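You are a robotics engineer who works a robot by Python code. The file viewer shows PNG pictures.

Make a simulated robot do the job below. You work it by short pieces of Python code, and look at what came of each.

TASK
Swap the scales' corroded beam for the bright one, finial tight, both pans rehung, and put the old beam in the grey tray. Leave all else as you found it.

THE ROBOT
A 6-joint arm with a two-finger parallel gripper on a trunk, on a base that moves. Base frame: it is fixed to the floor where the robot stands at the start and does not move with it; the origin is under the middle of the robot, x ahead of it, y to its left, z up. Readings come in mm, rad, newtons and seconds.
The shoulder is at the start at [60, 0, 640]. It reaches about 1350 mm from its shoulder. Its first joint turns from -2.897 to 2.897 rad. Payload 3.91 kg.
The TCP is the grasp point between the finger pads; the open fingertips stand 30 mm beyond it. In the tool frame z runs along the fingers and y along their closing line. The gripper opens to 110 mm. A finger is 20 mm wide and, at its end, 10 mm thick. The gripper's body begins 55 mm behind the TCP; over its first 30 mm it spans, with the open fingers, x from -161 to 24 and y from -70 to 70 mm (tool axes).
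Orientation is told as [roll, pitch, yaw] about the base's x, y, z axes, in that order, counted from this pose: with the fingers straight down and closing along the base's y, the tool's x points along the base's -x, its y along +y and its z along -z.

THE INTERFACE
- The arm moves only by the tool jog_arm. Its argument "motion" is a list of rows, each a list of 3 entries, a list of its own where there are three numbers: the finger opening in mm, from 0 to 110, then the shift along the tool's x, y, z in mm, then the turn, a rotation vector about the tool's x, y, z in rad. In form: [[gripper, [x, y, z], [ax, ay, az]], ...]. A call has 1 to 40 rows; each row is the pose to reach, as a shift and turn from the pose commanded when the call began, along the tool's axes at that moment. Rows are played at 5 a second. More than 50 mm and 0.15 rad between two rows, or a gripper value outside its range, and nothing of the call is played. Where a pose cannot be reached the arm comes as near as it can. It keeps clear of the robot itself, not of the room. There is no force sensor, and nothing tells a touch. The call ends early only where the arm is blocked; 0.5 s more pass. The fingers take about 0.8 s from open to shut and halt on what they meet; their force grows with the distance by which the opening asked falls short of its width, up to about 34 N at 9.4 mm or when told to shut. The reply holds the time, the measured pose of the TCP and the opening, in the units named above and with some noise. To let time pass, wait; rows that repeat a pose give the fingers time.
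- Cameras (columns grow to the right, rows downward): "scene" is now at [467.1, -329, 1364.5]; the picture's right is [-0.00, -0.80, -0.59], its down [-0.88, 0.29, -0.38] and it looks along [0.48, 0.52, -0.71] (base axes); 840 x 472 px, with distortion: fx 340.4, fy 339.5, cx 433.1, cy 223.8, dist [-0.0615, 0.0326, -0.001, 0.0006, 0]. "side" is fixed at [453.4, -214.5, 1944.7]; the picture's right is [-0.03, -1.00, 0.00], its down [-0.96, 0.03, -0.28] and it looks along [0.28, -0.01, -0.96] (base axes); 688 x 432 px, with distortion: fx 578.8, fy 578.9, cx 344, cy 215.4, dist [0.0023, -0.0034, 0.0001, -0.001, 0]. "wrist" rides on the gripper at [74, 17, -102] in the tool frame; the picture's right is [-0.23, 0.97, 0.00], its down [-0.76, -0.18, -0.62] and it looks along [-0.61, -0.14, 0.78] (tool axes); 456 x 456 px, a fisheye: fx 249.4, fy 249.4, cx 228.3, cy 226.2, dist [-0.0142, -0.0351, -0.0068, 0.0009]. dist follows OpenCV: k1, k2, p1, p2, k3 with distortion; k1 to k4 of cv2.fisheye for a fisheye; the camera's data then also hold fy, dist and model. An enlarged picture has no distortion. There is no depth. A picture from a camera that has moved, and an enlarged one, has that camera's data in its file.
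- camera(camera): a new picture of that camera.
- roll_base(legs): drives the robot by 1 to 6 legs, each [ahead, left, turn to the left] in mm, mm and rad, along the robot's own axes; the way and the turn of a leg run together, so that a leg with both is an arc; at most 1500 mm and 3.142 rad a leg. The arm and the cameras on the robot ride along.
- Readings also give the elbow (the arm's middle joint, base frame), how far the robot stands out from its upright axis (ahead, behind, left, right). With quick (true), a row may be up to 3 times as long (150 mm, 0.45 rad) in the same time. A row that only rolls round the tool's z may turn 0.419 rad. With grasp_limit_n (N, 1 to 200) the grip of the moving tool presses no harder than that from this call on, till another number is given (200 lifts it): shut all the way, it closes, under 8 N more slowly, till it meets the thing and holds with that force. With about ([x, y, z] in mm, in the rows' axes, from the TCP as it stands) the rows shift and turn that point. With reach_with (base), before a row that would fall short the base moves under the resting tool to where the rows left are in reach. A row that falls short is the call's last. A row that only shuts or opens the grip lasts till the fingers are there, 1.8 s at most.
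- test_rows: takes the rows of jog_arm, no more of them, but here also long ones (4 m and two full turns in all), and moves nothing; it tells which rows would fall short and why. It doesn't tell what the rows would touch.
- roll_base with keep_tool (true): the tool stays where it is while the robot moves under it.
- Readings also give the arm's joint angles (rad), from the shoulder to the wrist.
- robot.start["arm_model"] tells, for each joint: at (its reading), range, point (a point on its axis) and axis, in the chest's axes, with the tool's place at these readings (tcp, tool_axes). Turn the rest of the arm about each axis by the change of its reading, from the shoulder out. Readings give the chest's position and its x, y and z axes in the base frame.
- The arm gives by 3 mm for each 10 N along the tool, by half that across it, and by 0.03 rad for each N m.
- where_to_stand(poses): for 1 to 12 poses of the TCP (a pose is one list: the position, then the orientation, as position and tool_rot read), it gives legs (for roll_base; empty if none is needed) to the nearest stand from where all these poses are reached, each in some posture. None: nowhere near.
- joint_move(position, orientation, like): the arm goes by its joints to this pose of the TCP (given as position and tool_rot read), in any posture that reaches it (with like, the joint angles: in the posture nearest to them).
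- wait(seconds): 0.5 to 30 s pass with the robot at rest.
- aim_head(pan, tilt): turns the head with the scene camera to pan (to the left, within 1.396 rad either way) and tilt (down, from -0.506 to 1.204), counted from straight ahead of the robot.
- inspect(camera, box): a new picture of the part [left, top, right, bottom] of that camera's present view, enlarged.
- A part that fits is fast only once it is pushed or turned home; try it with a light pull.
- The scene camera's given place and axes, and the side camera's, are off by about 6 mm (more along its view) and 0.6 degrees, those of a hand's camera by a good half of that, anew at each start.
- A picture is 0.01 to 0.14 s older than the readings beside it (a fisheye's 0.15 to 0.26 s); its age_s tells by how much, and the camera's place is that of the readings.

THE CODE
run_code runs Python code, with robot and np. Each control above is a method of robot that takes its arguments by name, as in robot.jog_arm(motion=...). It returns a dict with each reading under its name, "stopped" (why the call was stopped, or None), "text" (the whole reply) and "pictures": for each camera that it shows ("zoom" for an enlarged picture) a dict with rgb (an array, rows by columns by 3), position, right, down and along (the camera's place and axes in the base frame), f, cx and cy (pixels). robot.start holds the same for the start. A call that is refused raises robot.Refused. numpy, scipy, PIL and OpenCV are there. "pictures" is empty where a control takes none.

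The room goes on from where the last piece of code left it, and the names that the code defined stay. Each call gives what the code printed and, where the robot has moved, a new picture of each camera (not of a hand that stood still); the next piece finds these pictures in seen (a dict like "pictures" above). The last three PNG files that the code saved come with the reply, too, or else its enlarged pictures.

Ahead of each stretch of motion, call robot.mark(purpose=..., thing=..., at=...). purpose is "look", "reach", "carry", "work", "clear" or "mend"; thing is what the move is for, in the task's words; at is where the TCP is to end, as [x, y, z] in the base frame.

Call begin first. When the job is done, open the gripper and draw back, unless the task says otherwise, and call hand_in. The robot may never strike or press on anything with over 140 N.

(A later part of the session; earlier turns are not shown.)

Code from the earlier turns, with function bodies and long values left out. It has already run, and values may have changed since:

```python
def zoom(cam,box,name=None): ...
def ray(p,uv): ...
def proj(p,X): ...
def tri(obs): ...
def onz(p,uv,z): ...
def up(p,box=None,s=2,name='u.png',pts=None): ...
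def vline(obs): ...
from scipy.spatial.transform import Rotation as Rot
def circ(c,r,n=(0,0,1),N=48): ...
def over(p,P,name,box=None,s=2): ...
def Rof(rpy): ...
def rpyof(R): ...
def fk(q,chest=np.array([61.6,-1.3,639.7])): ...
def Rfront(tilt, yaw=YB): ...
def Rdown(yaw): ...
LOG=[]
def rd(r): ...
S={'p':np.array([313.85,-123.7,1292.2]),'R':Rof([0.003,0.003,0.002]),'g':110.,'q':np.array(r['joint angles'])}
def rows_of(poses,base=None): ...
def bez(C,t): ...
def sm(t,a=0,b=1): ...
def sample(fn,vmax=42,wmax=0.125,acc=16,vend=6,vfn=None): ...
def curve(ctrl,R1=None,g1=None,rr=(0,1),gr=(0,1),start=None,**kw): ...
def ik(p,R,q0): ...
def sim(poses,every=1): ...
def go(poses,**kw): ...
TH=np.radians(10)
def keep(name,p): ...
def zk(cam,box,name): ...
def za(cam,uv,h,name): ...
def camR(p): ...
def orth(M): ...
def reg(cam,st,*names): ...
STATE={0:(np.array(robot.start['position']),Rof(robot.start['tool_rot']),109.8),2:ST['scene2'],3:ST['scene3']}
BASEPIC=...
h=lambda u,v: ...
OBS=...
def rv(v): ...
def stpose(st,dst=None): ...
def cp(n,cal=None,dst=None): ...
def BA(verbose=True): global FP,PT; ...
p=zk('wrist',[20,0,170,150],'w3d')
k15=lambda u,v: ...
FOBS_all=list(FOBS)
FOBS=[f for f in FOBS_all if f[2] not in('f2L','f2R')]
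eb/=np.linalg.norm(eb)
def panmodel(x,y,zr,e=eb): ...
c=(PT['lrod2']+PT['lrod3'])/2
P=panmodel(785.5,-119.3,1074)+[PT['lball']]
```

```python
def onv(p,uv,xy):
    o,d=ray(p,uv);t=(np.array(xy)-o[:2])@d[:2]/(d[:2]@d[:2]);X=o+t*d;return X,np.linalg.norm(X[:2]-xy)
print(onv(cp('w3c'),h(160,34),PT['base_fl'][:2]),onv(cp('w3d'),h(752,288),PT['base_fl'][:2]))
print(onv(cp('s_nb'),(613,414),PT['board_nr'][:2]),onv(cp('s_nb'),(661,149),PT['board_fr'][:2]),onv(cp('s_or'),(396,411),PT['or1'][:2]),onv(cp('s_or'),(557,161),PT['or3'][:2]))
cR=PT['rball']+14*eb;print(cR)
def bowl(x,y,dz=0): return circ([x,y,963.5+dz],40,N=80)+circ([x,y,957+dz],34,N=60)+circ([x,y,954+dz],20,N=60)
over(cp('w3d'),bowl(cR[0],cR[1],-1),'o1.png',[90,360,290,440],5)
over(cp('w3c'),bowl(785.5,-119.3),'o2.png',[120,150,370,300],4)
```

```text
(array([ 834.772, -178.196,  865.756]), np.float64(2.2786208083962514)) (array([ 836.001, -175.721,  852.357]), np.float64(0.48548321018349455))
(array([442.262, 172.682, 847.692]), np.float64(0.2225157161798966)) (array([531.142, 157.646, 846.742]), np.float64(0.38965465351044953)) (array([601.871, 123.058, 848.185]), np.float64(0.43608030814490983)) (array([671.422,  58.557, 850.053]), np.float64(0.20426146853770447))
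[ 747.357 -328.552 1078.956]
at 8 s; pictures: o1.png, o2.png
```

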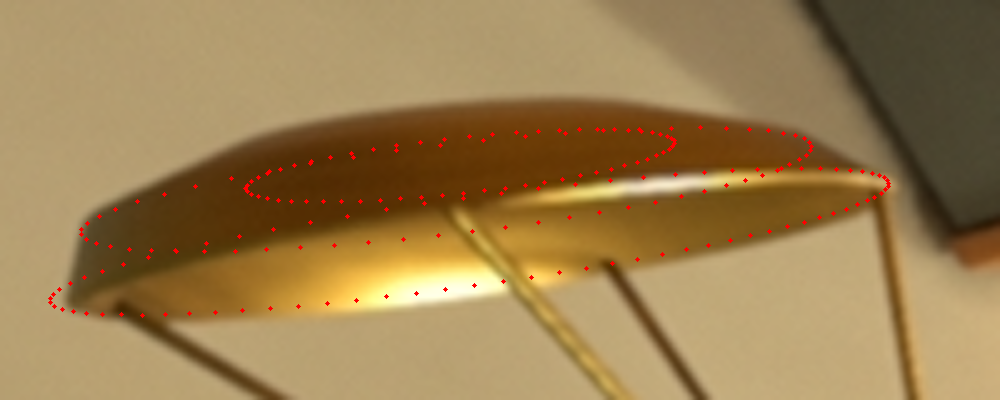

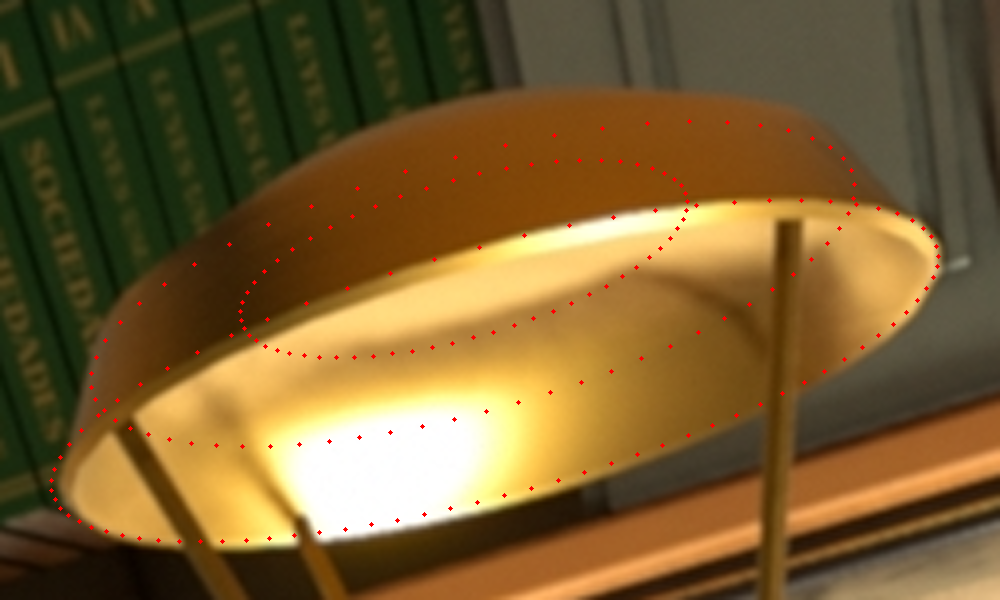

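```python
def bowl(x,y,dz=0): return circ([x,y,964+dz],39.5,N=80)+circ([x,y,955.5+dz],34,N=60)+circ([x,y,950+dz],21,N=60)
over(cp('w3d'),bowl(cR[0],cR[1],-1),'o1.png',[90,360,290,440],5)
over(cp('w3c'),bowl(785.5,-119.3),'o2.png',[120,150,370,300],4)
```

```text
at 8 s; pictures: o1.png, o2.png
```

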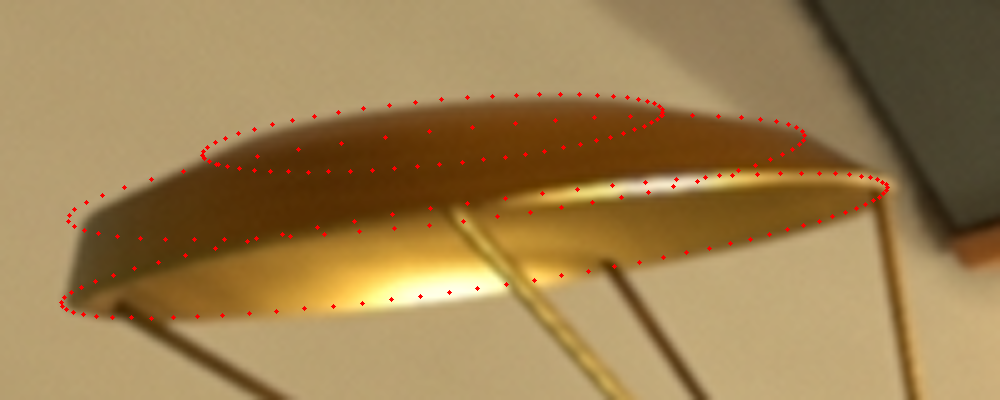

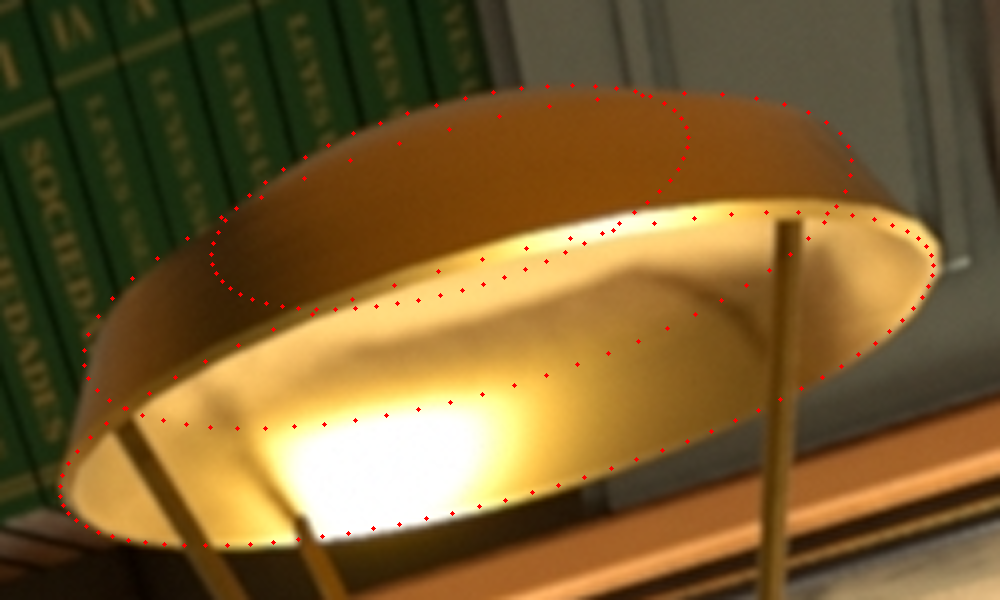

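```python
def sync():
    S['p'],S['R']=S['pm'].copy(),S['Rm'].copy()
def snap(st):
    STATE[st]=(S['pm'].copy(),S['Rm'].copy(),S['gap'])
    for k in ('scene','wrist','side'):
        p=robot.camera(camera=k)['pictures'][k];keep(k+str(st),p);reg(k,None if k=='side' else st,k+str(st))
        if k!='side': BASEPIC[(k,st)]=k+str(st)
    S['st']=st
def zz(cam,box,name):
    p=zk(cam,[int(round(b)) for b in box],name);reg(cam,None if cam=='side' else S['st'],name);return cp(name)
def zat(cam,X,hh,name):
    uv=proj(cp(cam+str(S['st'])),X);a={'scene':840/472,'side':688/432,'wrist':1}[cam]
    W,H={'scene':(840,472),'side':(688,432),'wrist':(456,456)}[cam]
    u=np.clip(uv[0],hh*a,W-hh*a);v=np.clip(uv[1],hh,H-hh)
    return zz(cam,[u-hh*a,v-hh,u+hh*a,v+hh],name)
YB=-np.radians(10.3);RF=Rfront(TH,YB);DF=RF[:,2];UP=np.array([0,0,1.])
CL=np.array([785.5,-119.3,1054.2])
sync()
gL=CL-15*DF+0.5*UP
robot.mark(purpose='reach',thing='left pan',at=[float(x) for x in gL])
path=curve([gL-25*DF,gL],RF,32,vmax=18,acc=10)
path+=[(gL,RF,0.)]
r=go(path,grasp_limit_n=16)
```

```text
t 11.0 pos [ 771.2 -117.  1057.3] err [ 0.2 -0.3 -0. ] rot err mrad [ 3.3 -0.4  2.5] gap 13.0 q [ 0.57  0.04  0.    1.86  1.91  0.41 -2.01]
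at 11 s; pictures: scene, wrist, side
```

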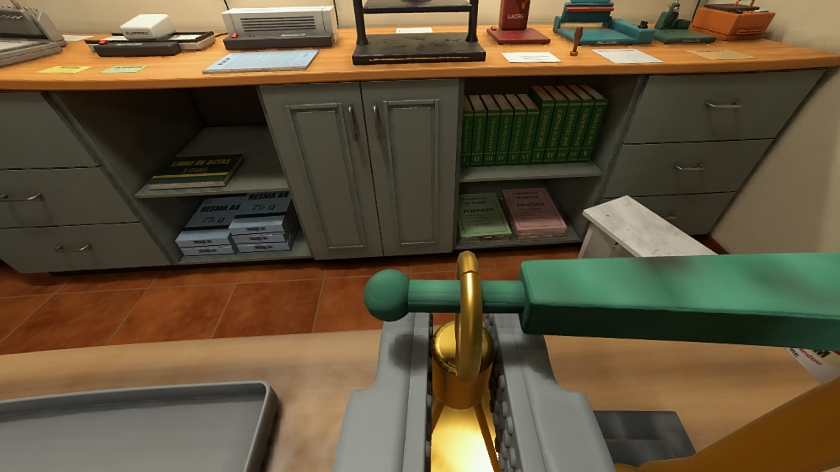

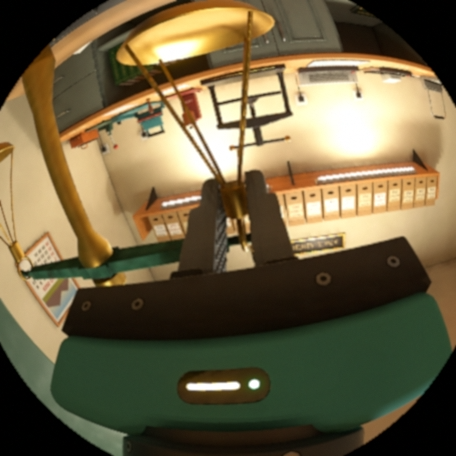

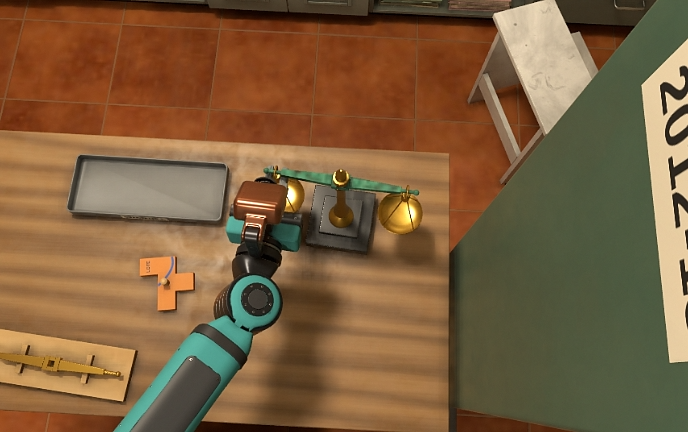

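```python
snap(4)
P=panmodel(785.5,-119.3,1074)+[PT['lball']]
over(zat('scene',CL+15*UP,100,'s4a'),P,'o1.png',None,1.5)
over(zat('wrist',CL,60,'w4a'),P,'o2.png',None,2)
over(cp('wrist4'),P,'o3.png',[80,0,330,270],3)
```

```text
at 11 s; pictures: o1.png, o2.png, o3.png
```

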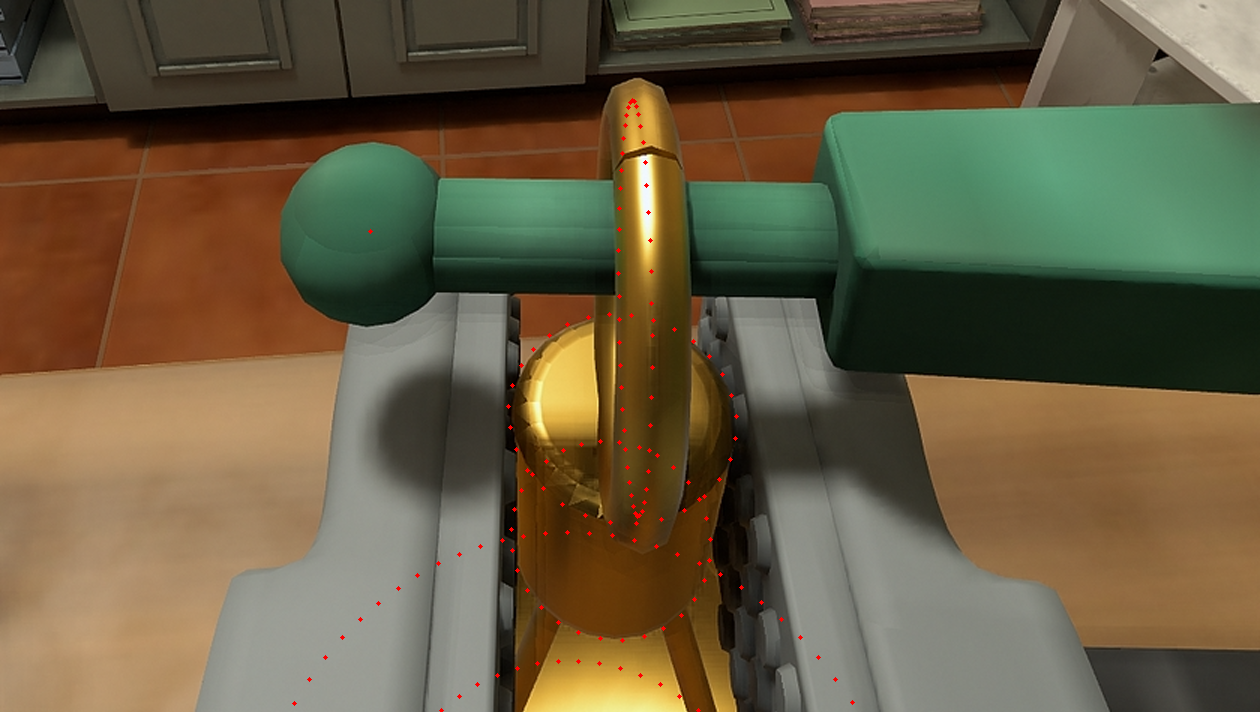

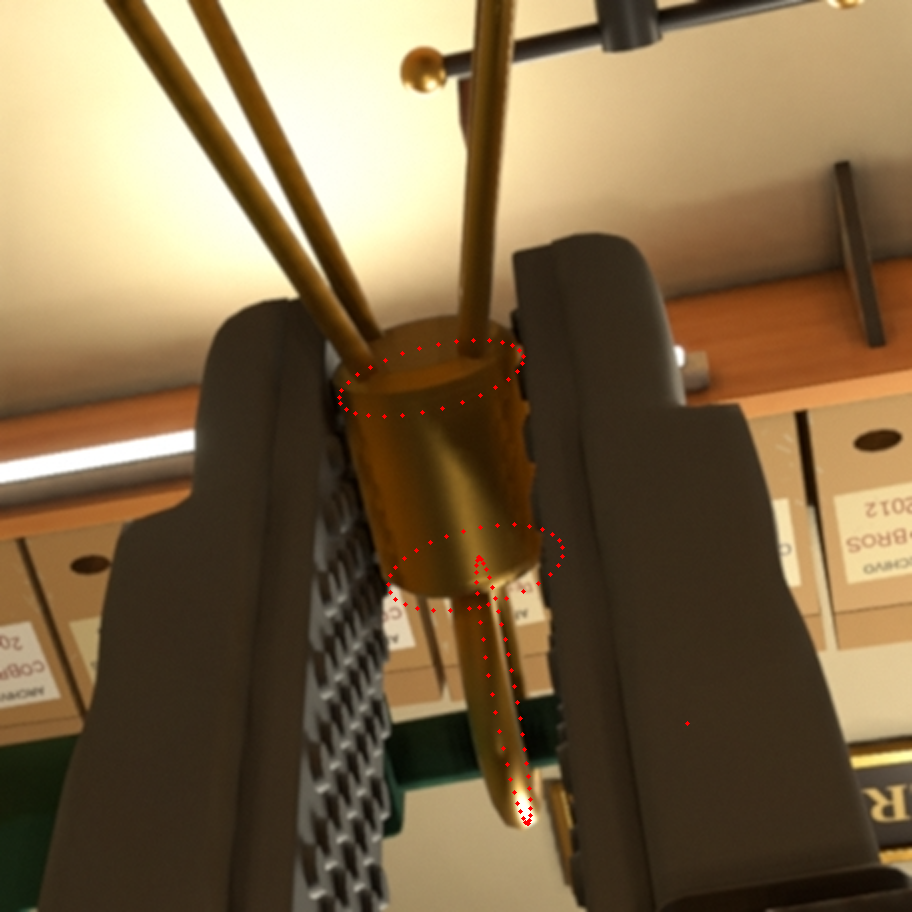

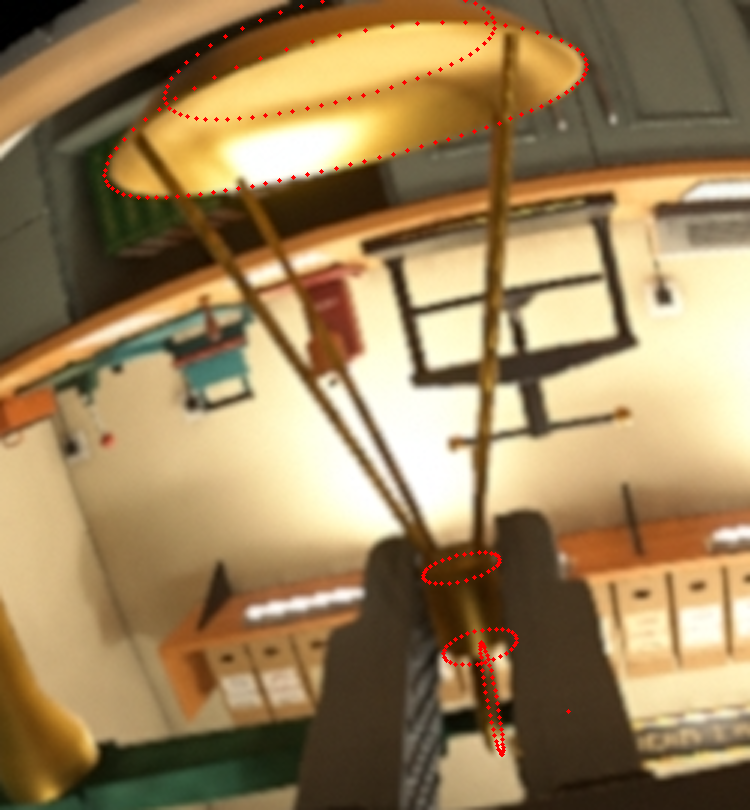

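```python
def poly(pts,rad):
    """polyline with rounded corners -> dense points and arclength"""
    pts=[np.array(p,float) for p in pts];out=[pts[0]]
    for i in range(1,len(pts)-1):
        a,b,c=pts[i-1],pts[i],pts[i+1];r_=rad[i-1]
        ra,rc=(r_,r_) if np.isscalar(r_) else r_
        A=b+(a-b)/np.linalg.norm(a-b)*ra;C=b+(c-b)/np.linalg.norm(c-b)*rc
        out+=[bez([A,b,C],t) for t in np.linspace(0,1,25)]
    out.append(pts[-1]);out=np.array(out)
    s=np.r_[0,np.cumsum(np.maximum(np.linalg.norm(np.diff(out,axis=0),axis=1),1e-9))]
    return out,s
def route(pts,rad,R1=None,g1=None,rr=(0,1),gr=(0,1),start=None,Rfn=None,gfn=None,**kw):
    p0,Ra,g0=(S['p'],S['R'],S['g']) if start is None else start
    D,s=poly([p0]+list(pts),rad)
    R1=Ra if R1 is None else R1; g1=g0 if g1 is None else g1
    w=Rot.from_matrix(R1@Ra.T).as_rotvec()
    def fn(t):
        p=np.array([np.interp(t*s[-1],s,D[:,k]) for k in range(3)])
        return (p,Rfn(t) if Rfn else rv(w*sm(t,*rr))@Ra,gfn(t) if gfn else g0+(g1-g0)*sm(t,*gr))
    return sample(fn,**kw)
def slow(*zones,vmax=45):
    # zones: (centre, radius, speed)
    def f(p,t):
        return min([vmax]+[v if np.linalg.norm(p-c)<r_ else vmax for c,r_,v in zones])
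    return f
HANG_L=(S['pm'].copy(),S['Rm'].copy())
g0=S['p'].copy()
setL=g0+np.array([715-785.5,-82+119.3,-100.])
a=g0+5.7*UP;b=a+44*eb
end=setL+4*UP
path=route([a,b,np.r_[setL[:2],setL[2]+62],end],[(3,3),(14,14),(35,35)],vmax=30,acc=10,vfn=slow((g0,6,3),(g0,28,8),(end,12,8)))
sim(path)
robot.mark(purpose='carry',thing='left pan',at=[float(x) for x in setL])
r=go(path)
```

```text
0 [ 771. -117. 1060.] 0 [ 0.57  0.05  0.    1.85  1.91  0.41 -2.01] wrist [ 572.  -81. 1096.]
1 [ 771. -115. 1063.] 0 [ 0.57  0.05  0.    1.85  1.9   0.4  -2.  ] wrist [ 573.  -79. 1098.]
2 [ 772. -111. 1063.] 0 [ 0.56  0.05  0.    1.85  1.91  0.4  -2.  ] wrist [ 573.  -75. 1099.]
3 [ 773. -103. 1063.] 0 [ 0.55  0.04  0.    1.86  1.92  0.39 -2.01] wrist [ 575.  -67. 1099.]
4 [ 775.  -96. 1063.] 0 [ 0.54  0.04  0.    1.86  1.93  0.38 -2.02] wrist [ 576.  -60. 1099.]
5 [ 776.  -88. 1063.] 0 [ 0.53  0.03  0.    1.87  1.95  0.37 -2.04] wrist [ 577.  -52. 1099.]
6 [ 774.  -76. 1060.] 0 [ 0.51  0.02  0.    1.88  1.99  0.36 -2.07] wrist [ 575.  -40. 1096.]
7 [ 754.  -75. 1049.] 0 [ 0.52 -0.    0.    1.93  2.02  0.38 -2.11] wrist [ 555.  -39. 1085.]
8 [ 729.  -77. 1035.] 0 [ 0.55 -0.03  0.    1.99  2.05  0.41 -2.15] wrist [ 530.  -41. 1071.]
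9 [ 710.  -79. 1017.] 0 [ 0.57 -0.05  0.    2.04  2.08  0.45 -2.2 ] wrist [ 511.  -43. 1053.]
10 [702. -79. 998.] 0 [ 0.58 -0.04  0.    2.07  2.14  0.47 -2.26] wrist [ 503.  -43. 1034.]
11 [700. -79. 983.] 0 [ 0.58 -0.04  0.    2.1   2.18  0.49 -2.32] wrist [ 502.  -43. 1018.]
12 [700. -79. 973.] 0 [ 0.58 -0.03  0.    2.11  2.21  0.5  -2.35] wrist [ 502.  -43. 1008.]
13 [700. -79. 965.] 0 [ 0.58 -0.02  0.    2.12  2.23  0.51 -2.37] wrist [ 502.  -43. 1001.]
14 [700. -79. 961.] 0 [ 0.58 -0.02  0.    2.12  2.24  0.52 -2.39] wrist [502. -43. 997.]
t 14.3 pos [701.1 -79.6 961. ] err [ 0.6 -0.2 -0.3] rot err mrad [ 2.8 -1.3 -0.5] gap 13.0 q [ 0.58 -0.03  0.    2.13  2.24  0.52 -2.38]
at 14 s; pictures: scene, wrist, side
```

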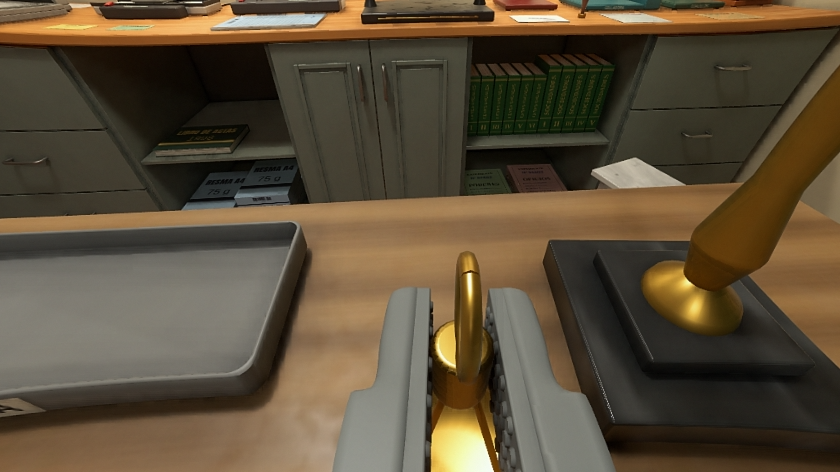

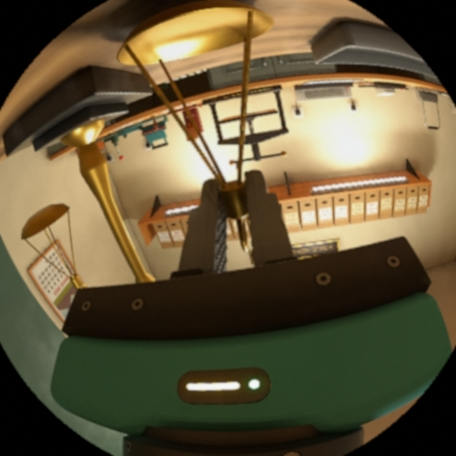

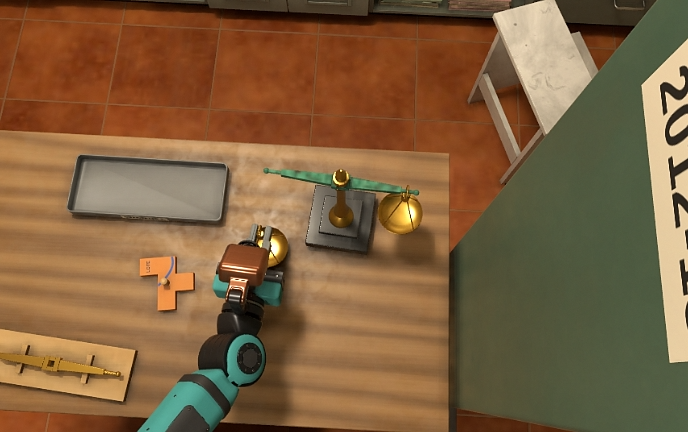

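```python
snap(5)
zz('scene',[520,225,840,460],'s5a');up('s5a',None,1.5,'o1.png')
zz('wrist',[0,50,160,190],'w5a');up('w5a',None,2,'o2.png')
zz('side',[295,170,400,262],'d5');up('d5',None,1.5,'o3.png')
```

```text
at 14 s; pictures: o1.png, o2.png, o3.png
```

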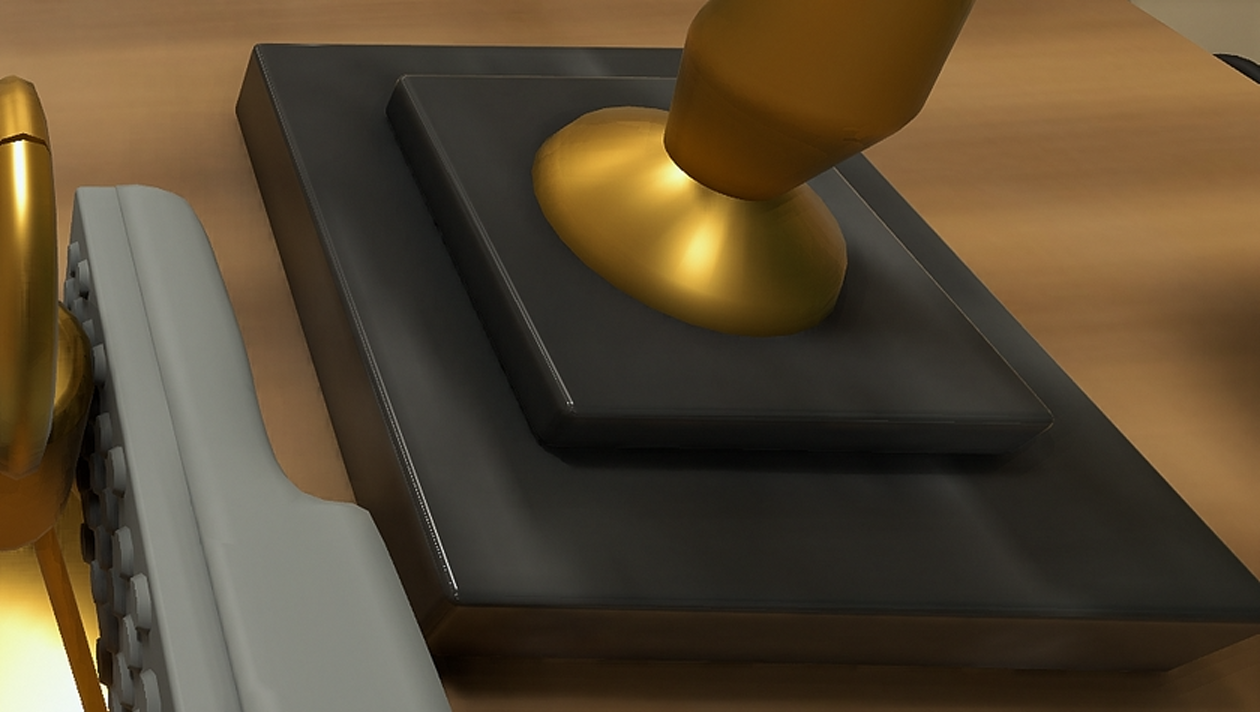

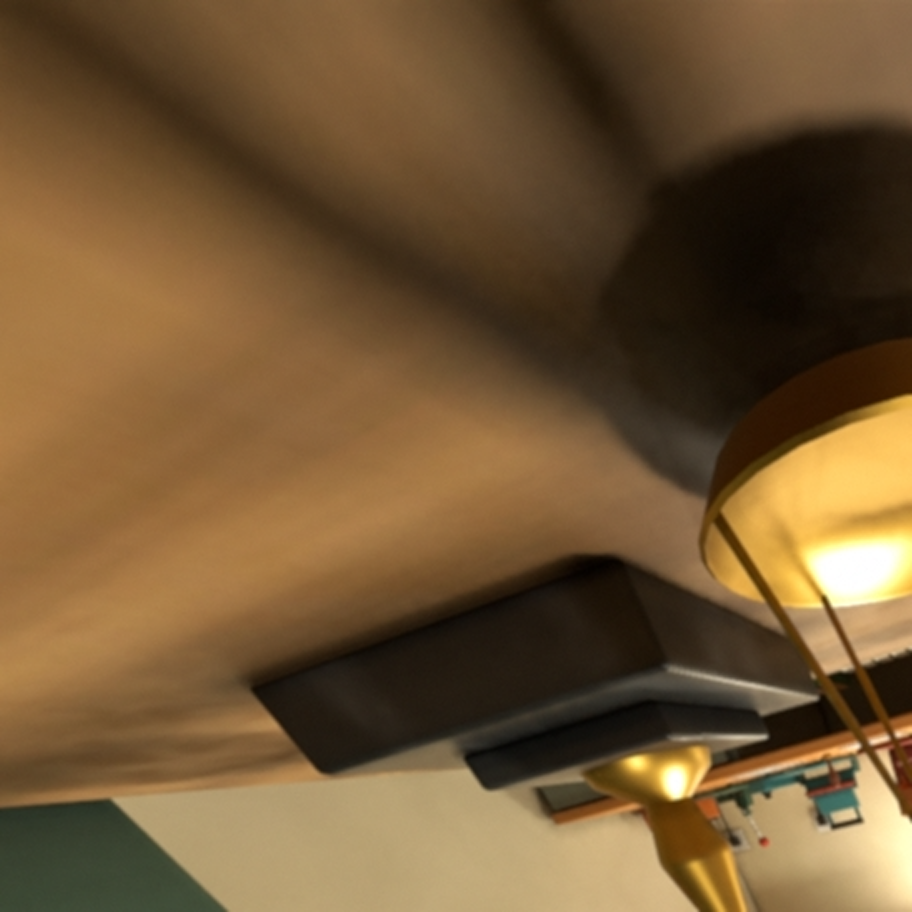

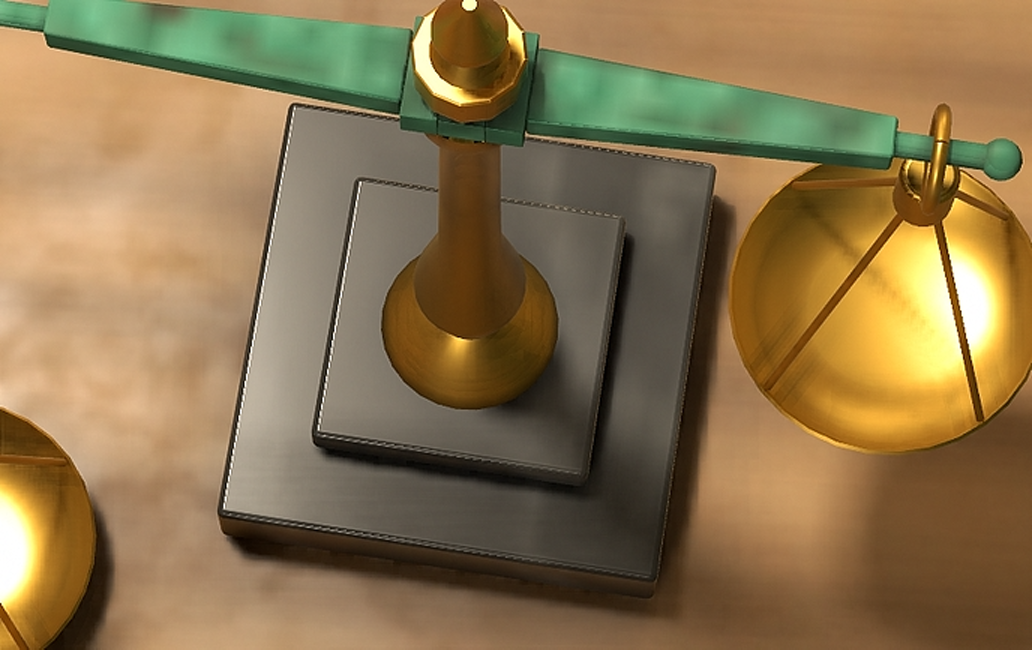

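```python
OBS['base_fl']+=[('s5a',k15(256,44)),('d5',k15(290,103))]
OBS['step_fl']+=[('s5a',k15(402,75)),('d5',k15(356,178)),('w5a',h(767,738))]
OBS['step_nl']+=[('s5a',k15(571,412)),('d5',k15(313,437))]
OBS['base_nl']=[('s5a',k15(456,604)),('d5',k15(218,516)),('w5a',h(666,666))]
OBS['base_nr_b']=[('s5a',k15(1167,671)),('d5',k15(653,599)),('w5a',h(252,688))]
OBS['base_fl_b']=[('s5a',k15(235,111)),('w3d',h(752,288))]
OBS['step_nr']=[('s5a',k15(1054,422)),('d5',k15(587,476)),('w5a',h(488,789)),('w3d',h(128,324))]
OBS['lball']+=[('s4a',k15(362,234))]
BA()
```

```text
fin_tip w3b [2.1 0.2]
lball d_lp [0.4 2. ]
lball w3a [-2.3 -0.7]
lringtop s_lp [-2.  -1.4]
lringtop d_lp [-3.2 -0.6]
base_nr_b w5a [-0.7  2.6]
step_nr w5a [-0.7  2.3]
finger -1 -1 w2f [1.2 1.7]
cost 32.59875044764457 finger [ 9.621  0.679 29.969]
side [-3.1  1.5 -1.3 -7.2 -5.5  0.7]
head0 [ 0.2 -2.3 -7.2  2.5 -3.8 -4.4]
scene [-6.4  4.3 -1.6  0.3 -2.9 -1.5]
wrist [ 0.1 -4.1  2.2 -2.3  2.5 -0.6]
0 [-0.  -0.1  0.2 -0.  -0.1  0.1]
2 [ 0.1  0.   0.   0.1 -0.3 -0.1]
3 [ 0.  -0.1 -0.3 -0.  -0.1 -0.4]
4 [-0.1 -0.4 -0.1  0.  -0.  -0. ]
5 [-0.   0.7  0.3 -0.1  0.4  0.7]
fin_tip [ 766.5 -223.7 1127.9]
rball [ 745.1 -342.6 1078.6]
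lball [ 787.7 -105.5 1079.7]
rod1 [ 716.9 -350.6  959.6]
rod2 [ 726.5 -297.5  959.2]
lrod1 [ 755.2 -140.9  961. ]
lrod2 [764.8 -88.4 961.1]
lrod3 [ 808.  -151.2  961. ]
lringtop [ 786.4 -119.5 1085.2]
nb_rball [489.8 179.  875.5]
board_fr [531.2 157.  859.7]
board_nr [443.  171.9 859.4]
table_fr [ 905.4 -449.6  849. ]
peg [653.  107.9 877.9]
or1 [602.7 122.4 857.9]
or2 [701.6 161.3 859.2]
or3 [672.1  58.  859.5]
base_fl [ 836.8 -176.7  873.2]
step_fl [ 810.6 -194.6  885.3]
step_nl [ 738.2 -181.2  885.5]
press_l [1849.4  -44.1  857.6]
press_r [1841.2 -451.7  851.1]
door_top [1824.4  -60.8  816.9]
seal [1897.3 -777.6  933.9]
base_nl [ 720.1 -155.3  871.7]
base_nr_b [ 698.8 -272.7  849.1]
base_fl_b [ 838.2 -177.2  849.9]
step_nr [ 725.2 -254.1  884. ]
at 14 s; pictures: none, as the robot has not moved
```

```python
sync()
setL=S['p'].copy();setL[2]=956.8
path=[(S['p']+(setL-S['p'])*t,RF,0.) for t in (0.55,0.9,1)]
r=go(path)
SET_L=(S['pm'].copy(),S['Rm'].copy())
CR=np.array([747.6,-328.8,1053.1])
gR=CR-15*DF+0.5*UP
preR=gR-48*DF
robot.mark(purpose='clear',thing='left pan',at=[float(x) for x in setL-50*DF])
r=go([(setL,RF,36.)])
robot.mark(purpose='reach',thing='right pan',at=[float(x) for x in gR])
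a=setL-75*DF
path=route([a,preR-35*DF,preR],[(35,90),(90,30)],vmax=42,acc=14)
sim(path,2)
r=go(path)
```

```text
t 15.5 pos [699.4 -79.3 958. ] err [-1.7  0.3  1.2] rot err mrad [-1.3 -4.6 -0.2] gap 13.0 q [ 0.58 -0.03  0.    2.13  2.26  0.52 -2.4 ]
t 16.1 pos [699.5 -78.8 957.4] err [-1.6  0.8  0.6] rot err mrad [-1.2 -3.6 -1.2] gap 36.1 q [ 0.58 -0.02  0.    2.13  2.26  0.52 -2.4 ]
0 [693. -78. 958.] 36 [ 0.59 -0.03  0.    2.14  2.24  0.52 -2.39] wrist [494. -42. 994.]
2 [642. -82. 973.] 36 [ 0.65 -0.11  0.    2.19  2.12  0.55 -2.28] wrist [ 443.  -46. 1009.]
4 [ 637. -157. 1007.] 36 [ 0.77 -0.05  0.    2.07  1.91  0.62 -2.09] wrist [ 439. -121. 1042.]
6 [ 645. -232. 1038.] 36 [ 0.85  0.03  0.    1.92  1.76  0.68 -1.95] wrist [ 446. -196. 1074.]
8 [ 658. -293. 1061.] 36 [ 0.9   0.11  0.    1.78  1.67  0.71 -1.86] wrist [ 460. -257. 1097.]
10 [ 681. -317. 1065.] 36 [ 0.9   0.16  0.    1.71  1.65  0.71 -1.83] wrist [ 483. -281. 1101.]
11 [ 687. -318. 1065.] 36 [ 0.89  0.17  0.    1.7   1.65  0.7  -1.83] wrist [ 488. -282. 1100.]
t 19.0 pos [ 684.8 -316.2 1064.8] err [-1.8  1.5  0.3] rot err mrad [-0.3 -0.7 -0.2] gap 36.1 q [ 0.89  0.16  0.    1.71  1.66  0.71 -1.83]
at 19 s; pictures: scene, wrist, side
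```

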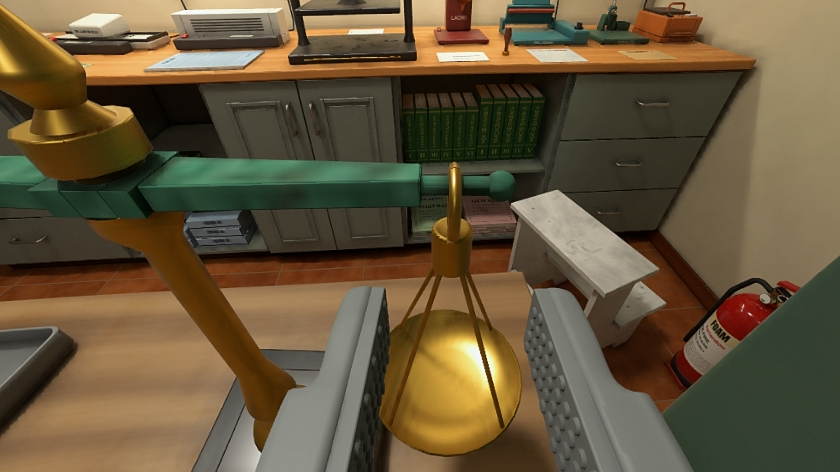

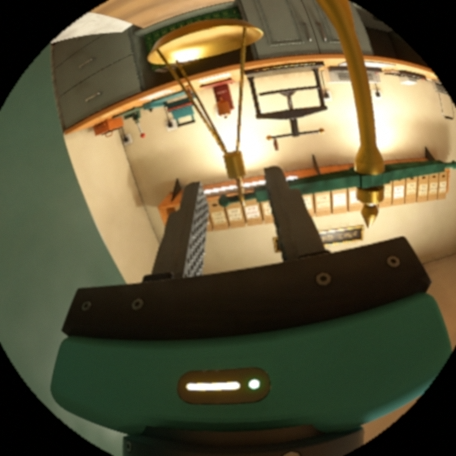

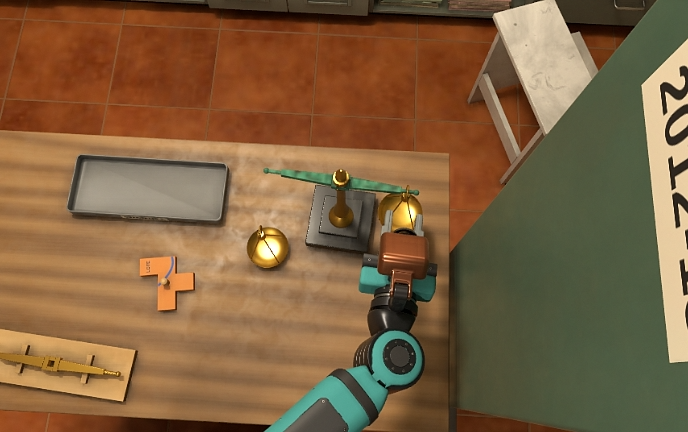

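```python
snap(6)
P=panmodel(747.6,-328.8,1072.8)+[PT['rball']]
over(zat('scene',CR+12*UP,70,'s6a'),P,'o1.png',None,1.5)
over(zat('wrist',CR+8*UP,50,'w6a'),P,'o2.png',None,2)
zz('scene',[0,0,300,270],'s6b');up('s6b',None,1.5,'o3.png')
```

```text
at 19 s; pictures: o1.png, o2.png, o3.png
```

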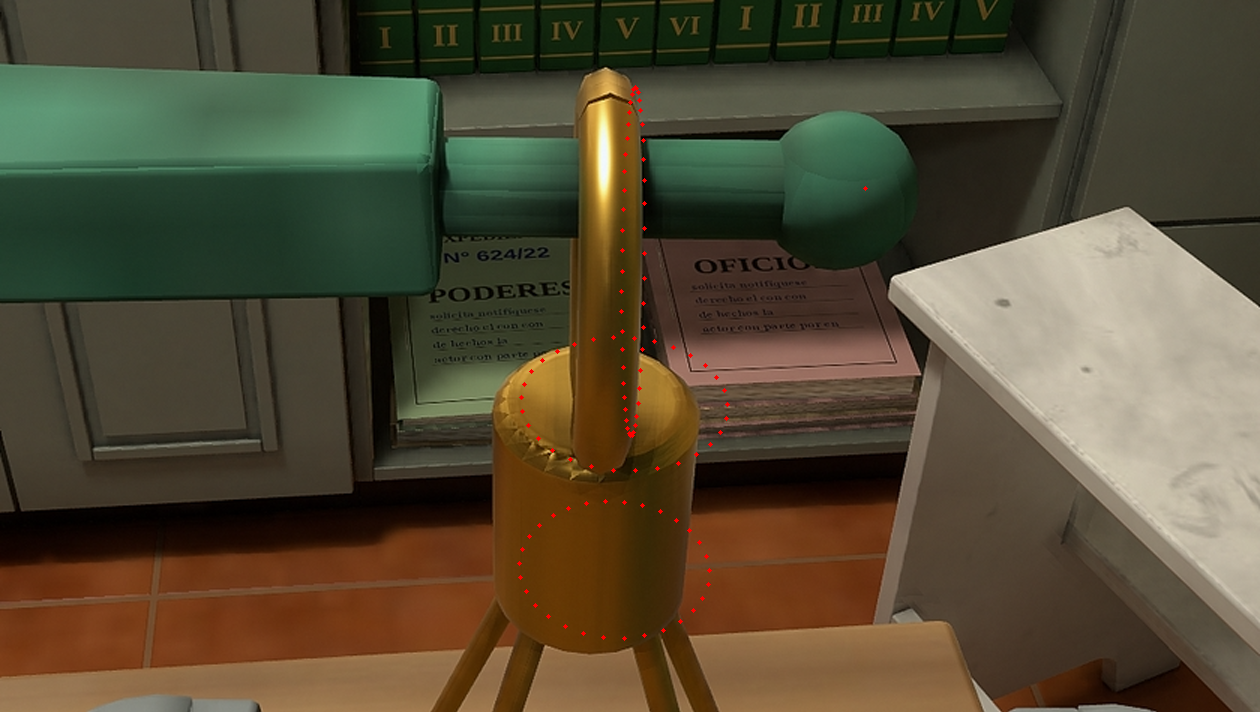

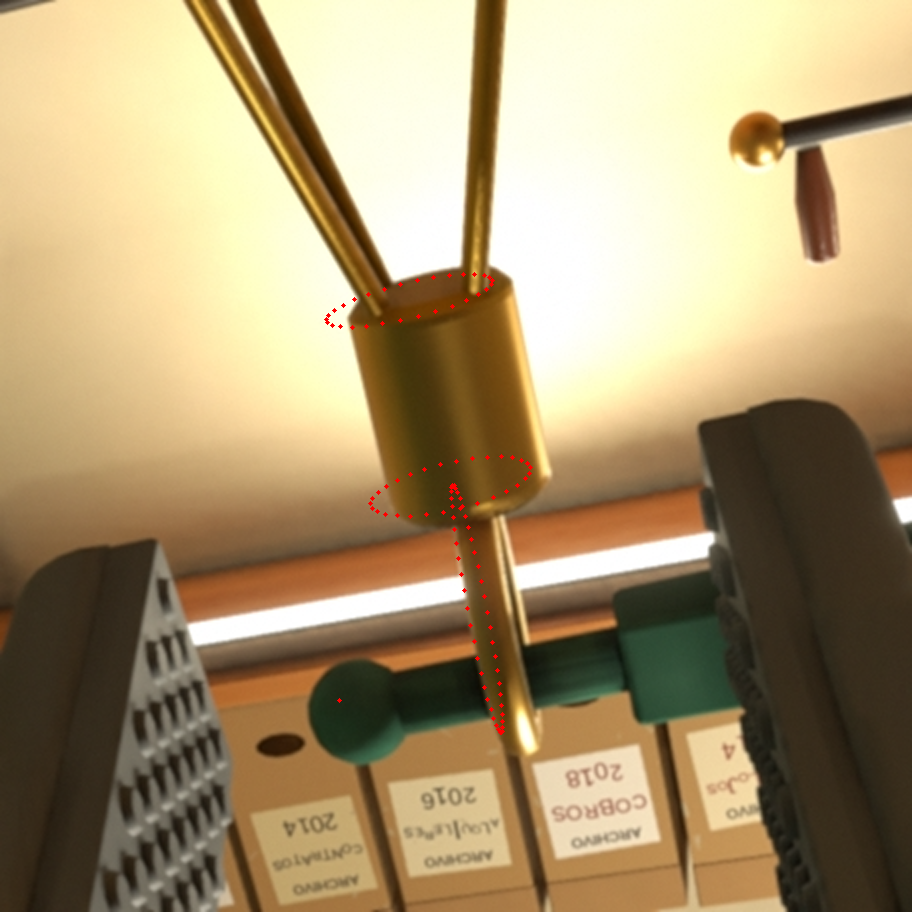

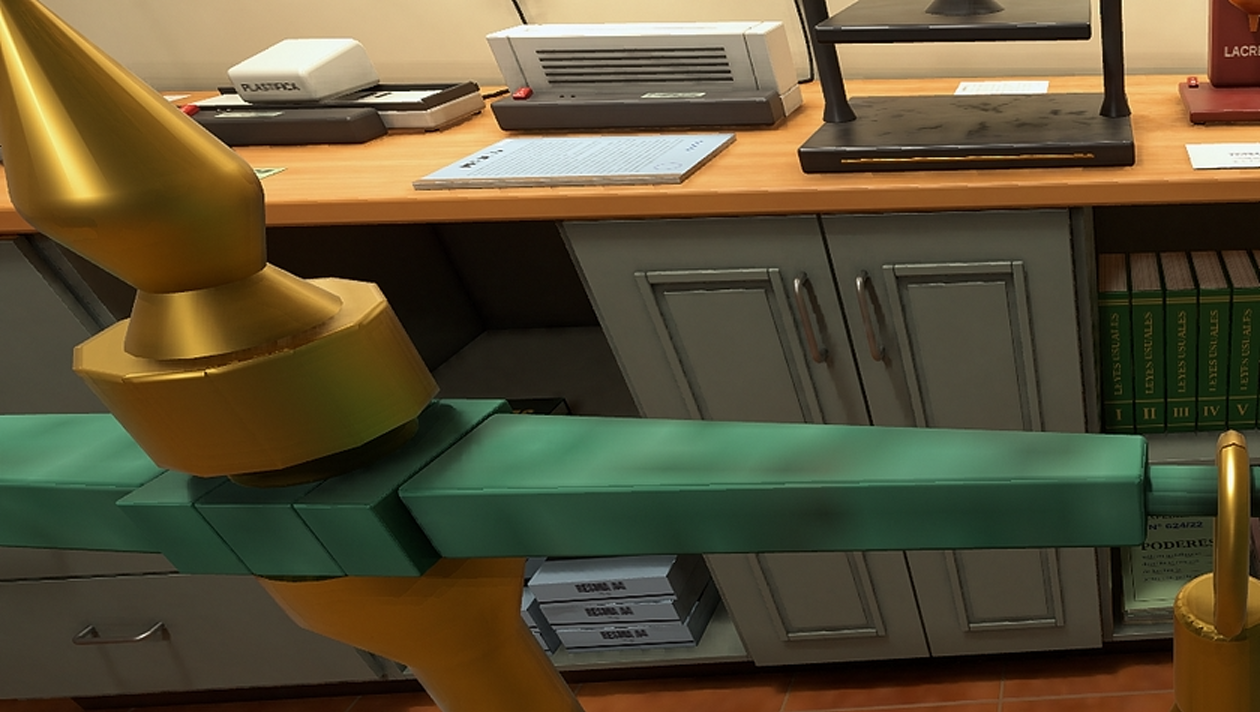

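```python
zz('wrist',[325,140,420,235],'w6b');up('w6b',None,2,'o1.png')
zz('side',[235,215,300,275],'d6');up('d6',None,1.5,'o2.png')
```

```text
at 19 s; pictures: o1.png, o2.png
```

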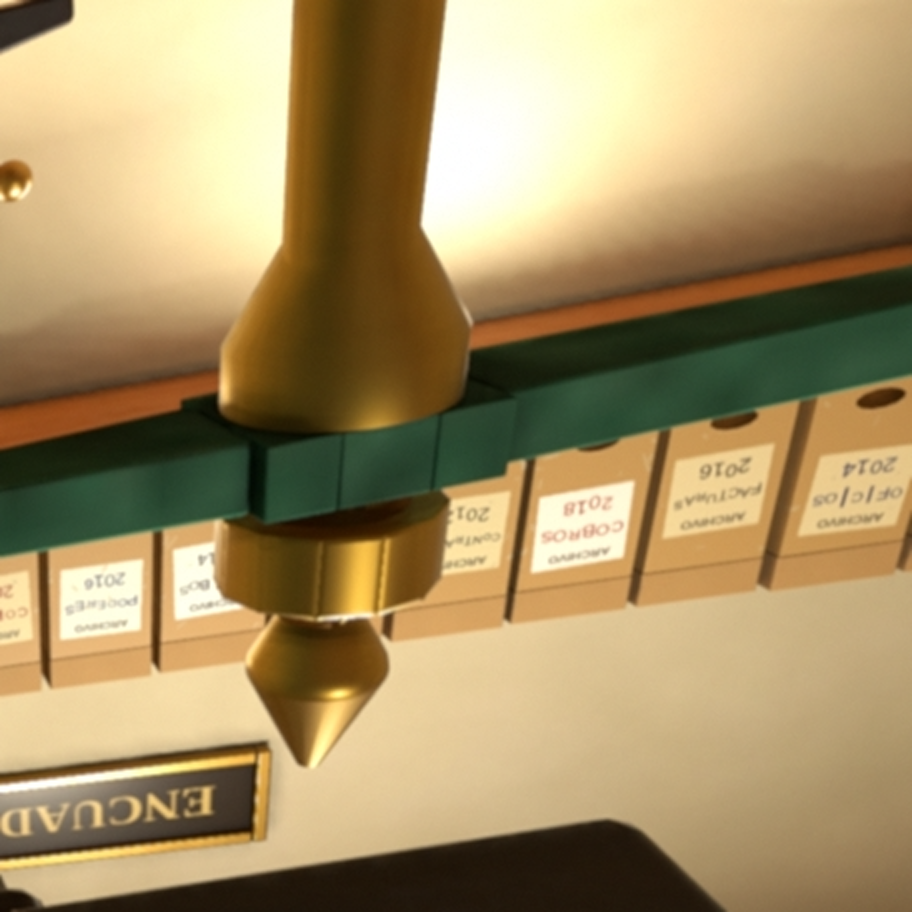

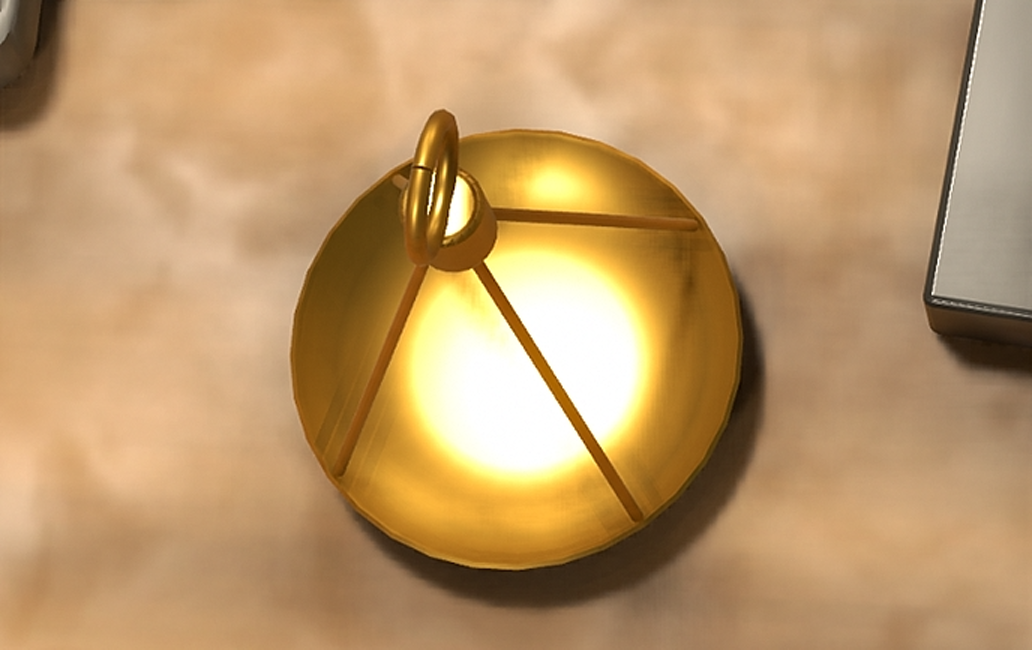

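```python
def T2(*obs): return tri([(cp(n),uv) for n,uv in obs])
ball,e=T2(('s6a',k15(846,190)),('w6a',h(362,711)));print(ball,e)
cb,e=T2(('s6a',k15(590,583)),('w6a',h(431,293)));print(cb,e)
CR=np.array([cb[0],cb[1],ball[2]-25.6]);print(CR)
assert np.linalg.norm(CR-[747.6,-328.8,1053.1])<4
sync()
gR=CR-15*DF+0.5*UP
robot.mark(purpose='reach',thing='right pan',at=[float(x) for x in gR])
path=curve([gR-25*DF,gR],RF,30,vmax=18,acc=10)+[(gR,RF,0.)]
r=go(path,grasp_limit_n=16)
```

```text
[ 743.807 -340.557 1079.463] [0.3, 0.3]
[ 746.625 -326.695 1044.917] [0.1, 0.1]
[ 746.625 -326.695 1053.863]
t 21.6 pos [ 732.2 -325.  1057.5] err [ 0.1 -0.9  0.5] rot err mrad [ 1.1  0.1 -0.3] gap 13.0 q [ 0.85  0.22  0.    1.64  1.66  0.66 -1.82]
at 22 s; pictures: scene, wrist, side
```

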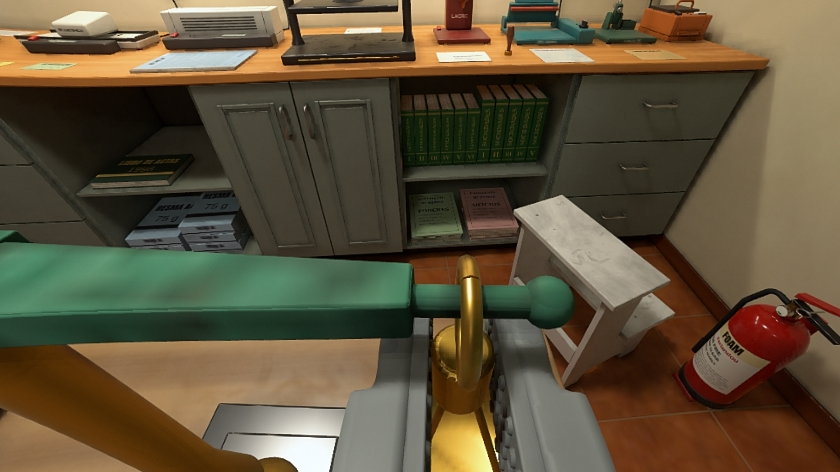

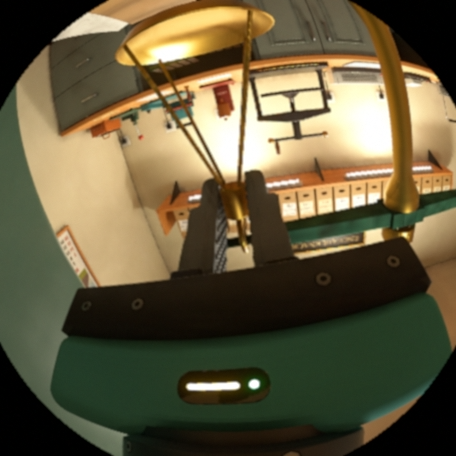

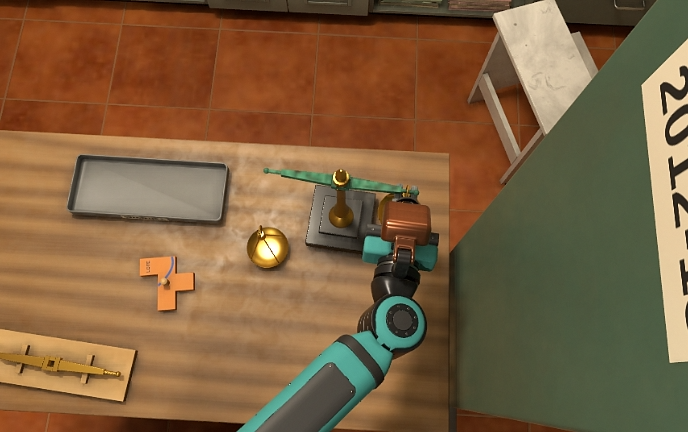

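```python
HANG_R=(S['pm'].copy(),S['Rm'].copy())
g0=S['p'].copy()
setR=g0+np.array([668-CR[0],-332-CR[1],-100.6])
a=g0+5.5*UP;b=a-33*eb
path=route([a,b,np.r_[setR[:2],setR[2]+66],setR],[(3,3),(9,12),(35,35)],vmax=30,acc=10,vfn=slow((g0,6,3),(g0,34,8),(setR,14,7),(setR,4,3)))
sim(path,2)
robot.mark(purpose='carry',thing='right pan',at=[float(x) for x in setR])
r=go(path)
SET_R=(S['pm'].copy(),S['Rm'].copy())
```

```text
0 [ 732. -324. 1060.] 0 [ 0.85  0.23  0.    1.63  1.66  0.66 -1.82] wrist [ 533. -288. 1095.]
2 [ 731. -331. 1062.] 0 [ 0.85  0.23  0.    1.62  1.65  0.66 -1.81] wrist [ 532. -295. 1098.]
4 [ 728. -346. 1062.] 0 [ 0.87  0.25  0.    1.6   1.63  0.68 -1.8 ] wrist [ 529. -310. 1098.]
6 [ 718. -353. 1058.] 0 [ 0.89  0.25  0.    1.61  1.64  0.7  -1.81] wrist [ 519. -317. 1093.]
8 [ 699. -346. 1048.] 0 [ 0.9   0.22  0.    1.66  1.67  0.71 -1.85] wrist [ 501. -310. 1083.]
10 [ 661. -332. 1017.] 0 [ 0.93  0.18  0.    1.77  1.73  0.75 -1.95] wrist [ 462. -296. 1053.]
12 [ 653. -329.  980.] 0 [ 0.94  0.19  0.    1.83  1.79  0.77 -2.04] wrist [ 455. -293. 1016.]
14 [ 653. -329.  963.] 0 [ 0.94  0.2   0.    1.85  1.82  0.78 -2.08] wrist [ 455. -293.  999.]
16 [ 653. -329.  956.] 0 [ 0.94  0.21  0.    1.86  1.84  0.78 -2.1 ] wrist [ 455. -293.  992.]
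t 25.3 pos [ 653.1 -328.8  959.4] err [-0.4  0.6  3. ] rot err mrad [ 0.   0.3 -1.2] gap 13.0 q [ 0.94  0.2   0.    1.86  1.83  0.78 -2.1 ]
at 25 s; pictures: scene, wrist, side
```

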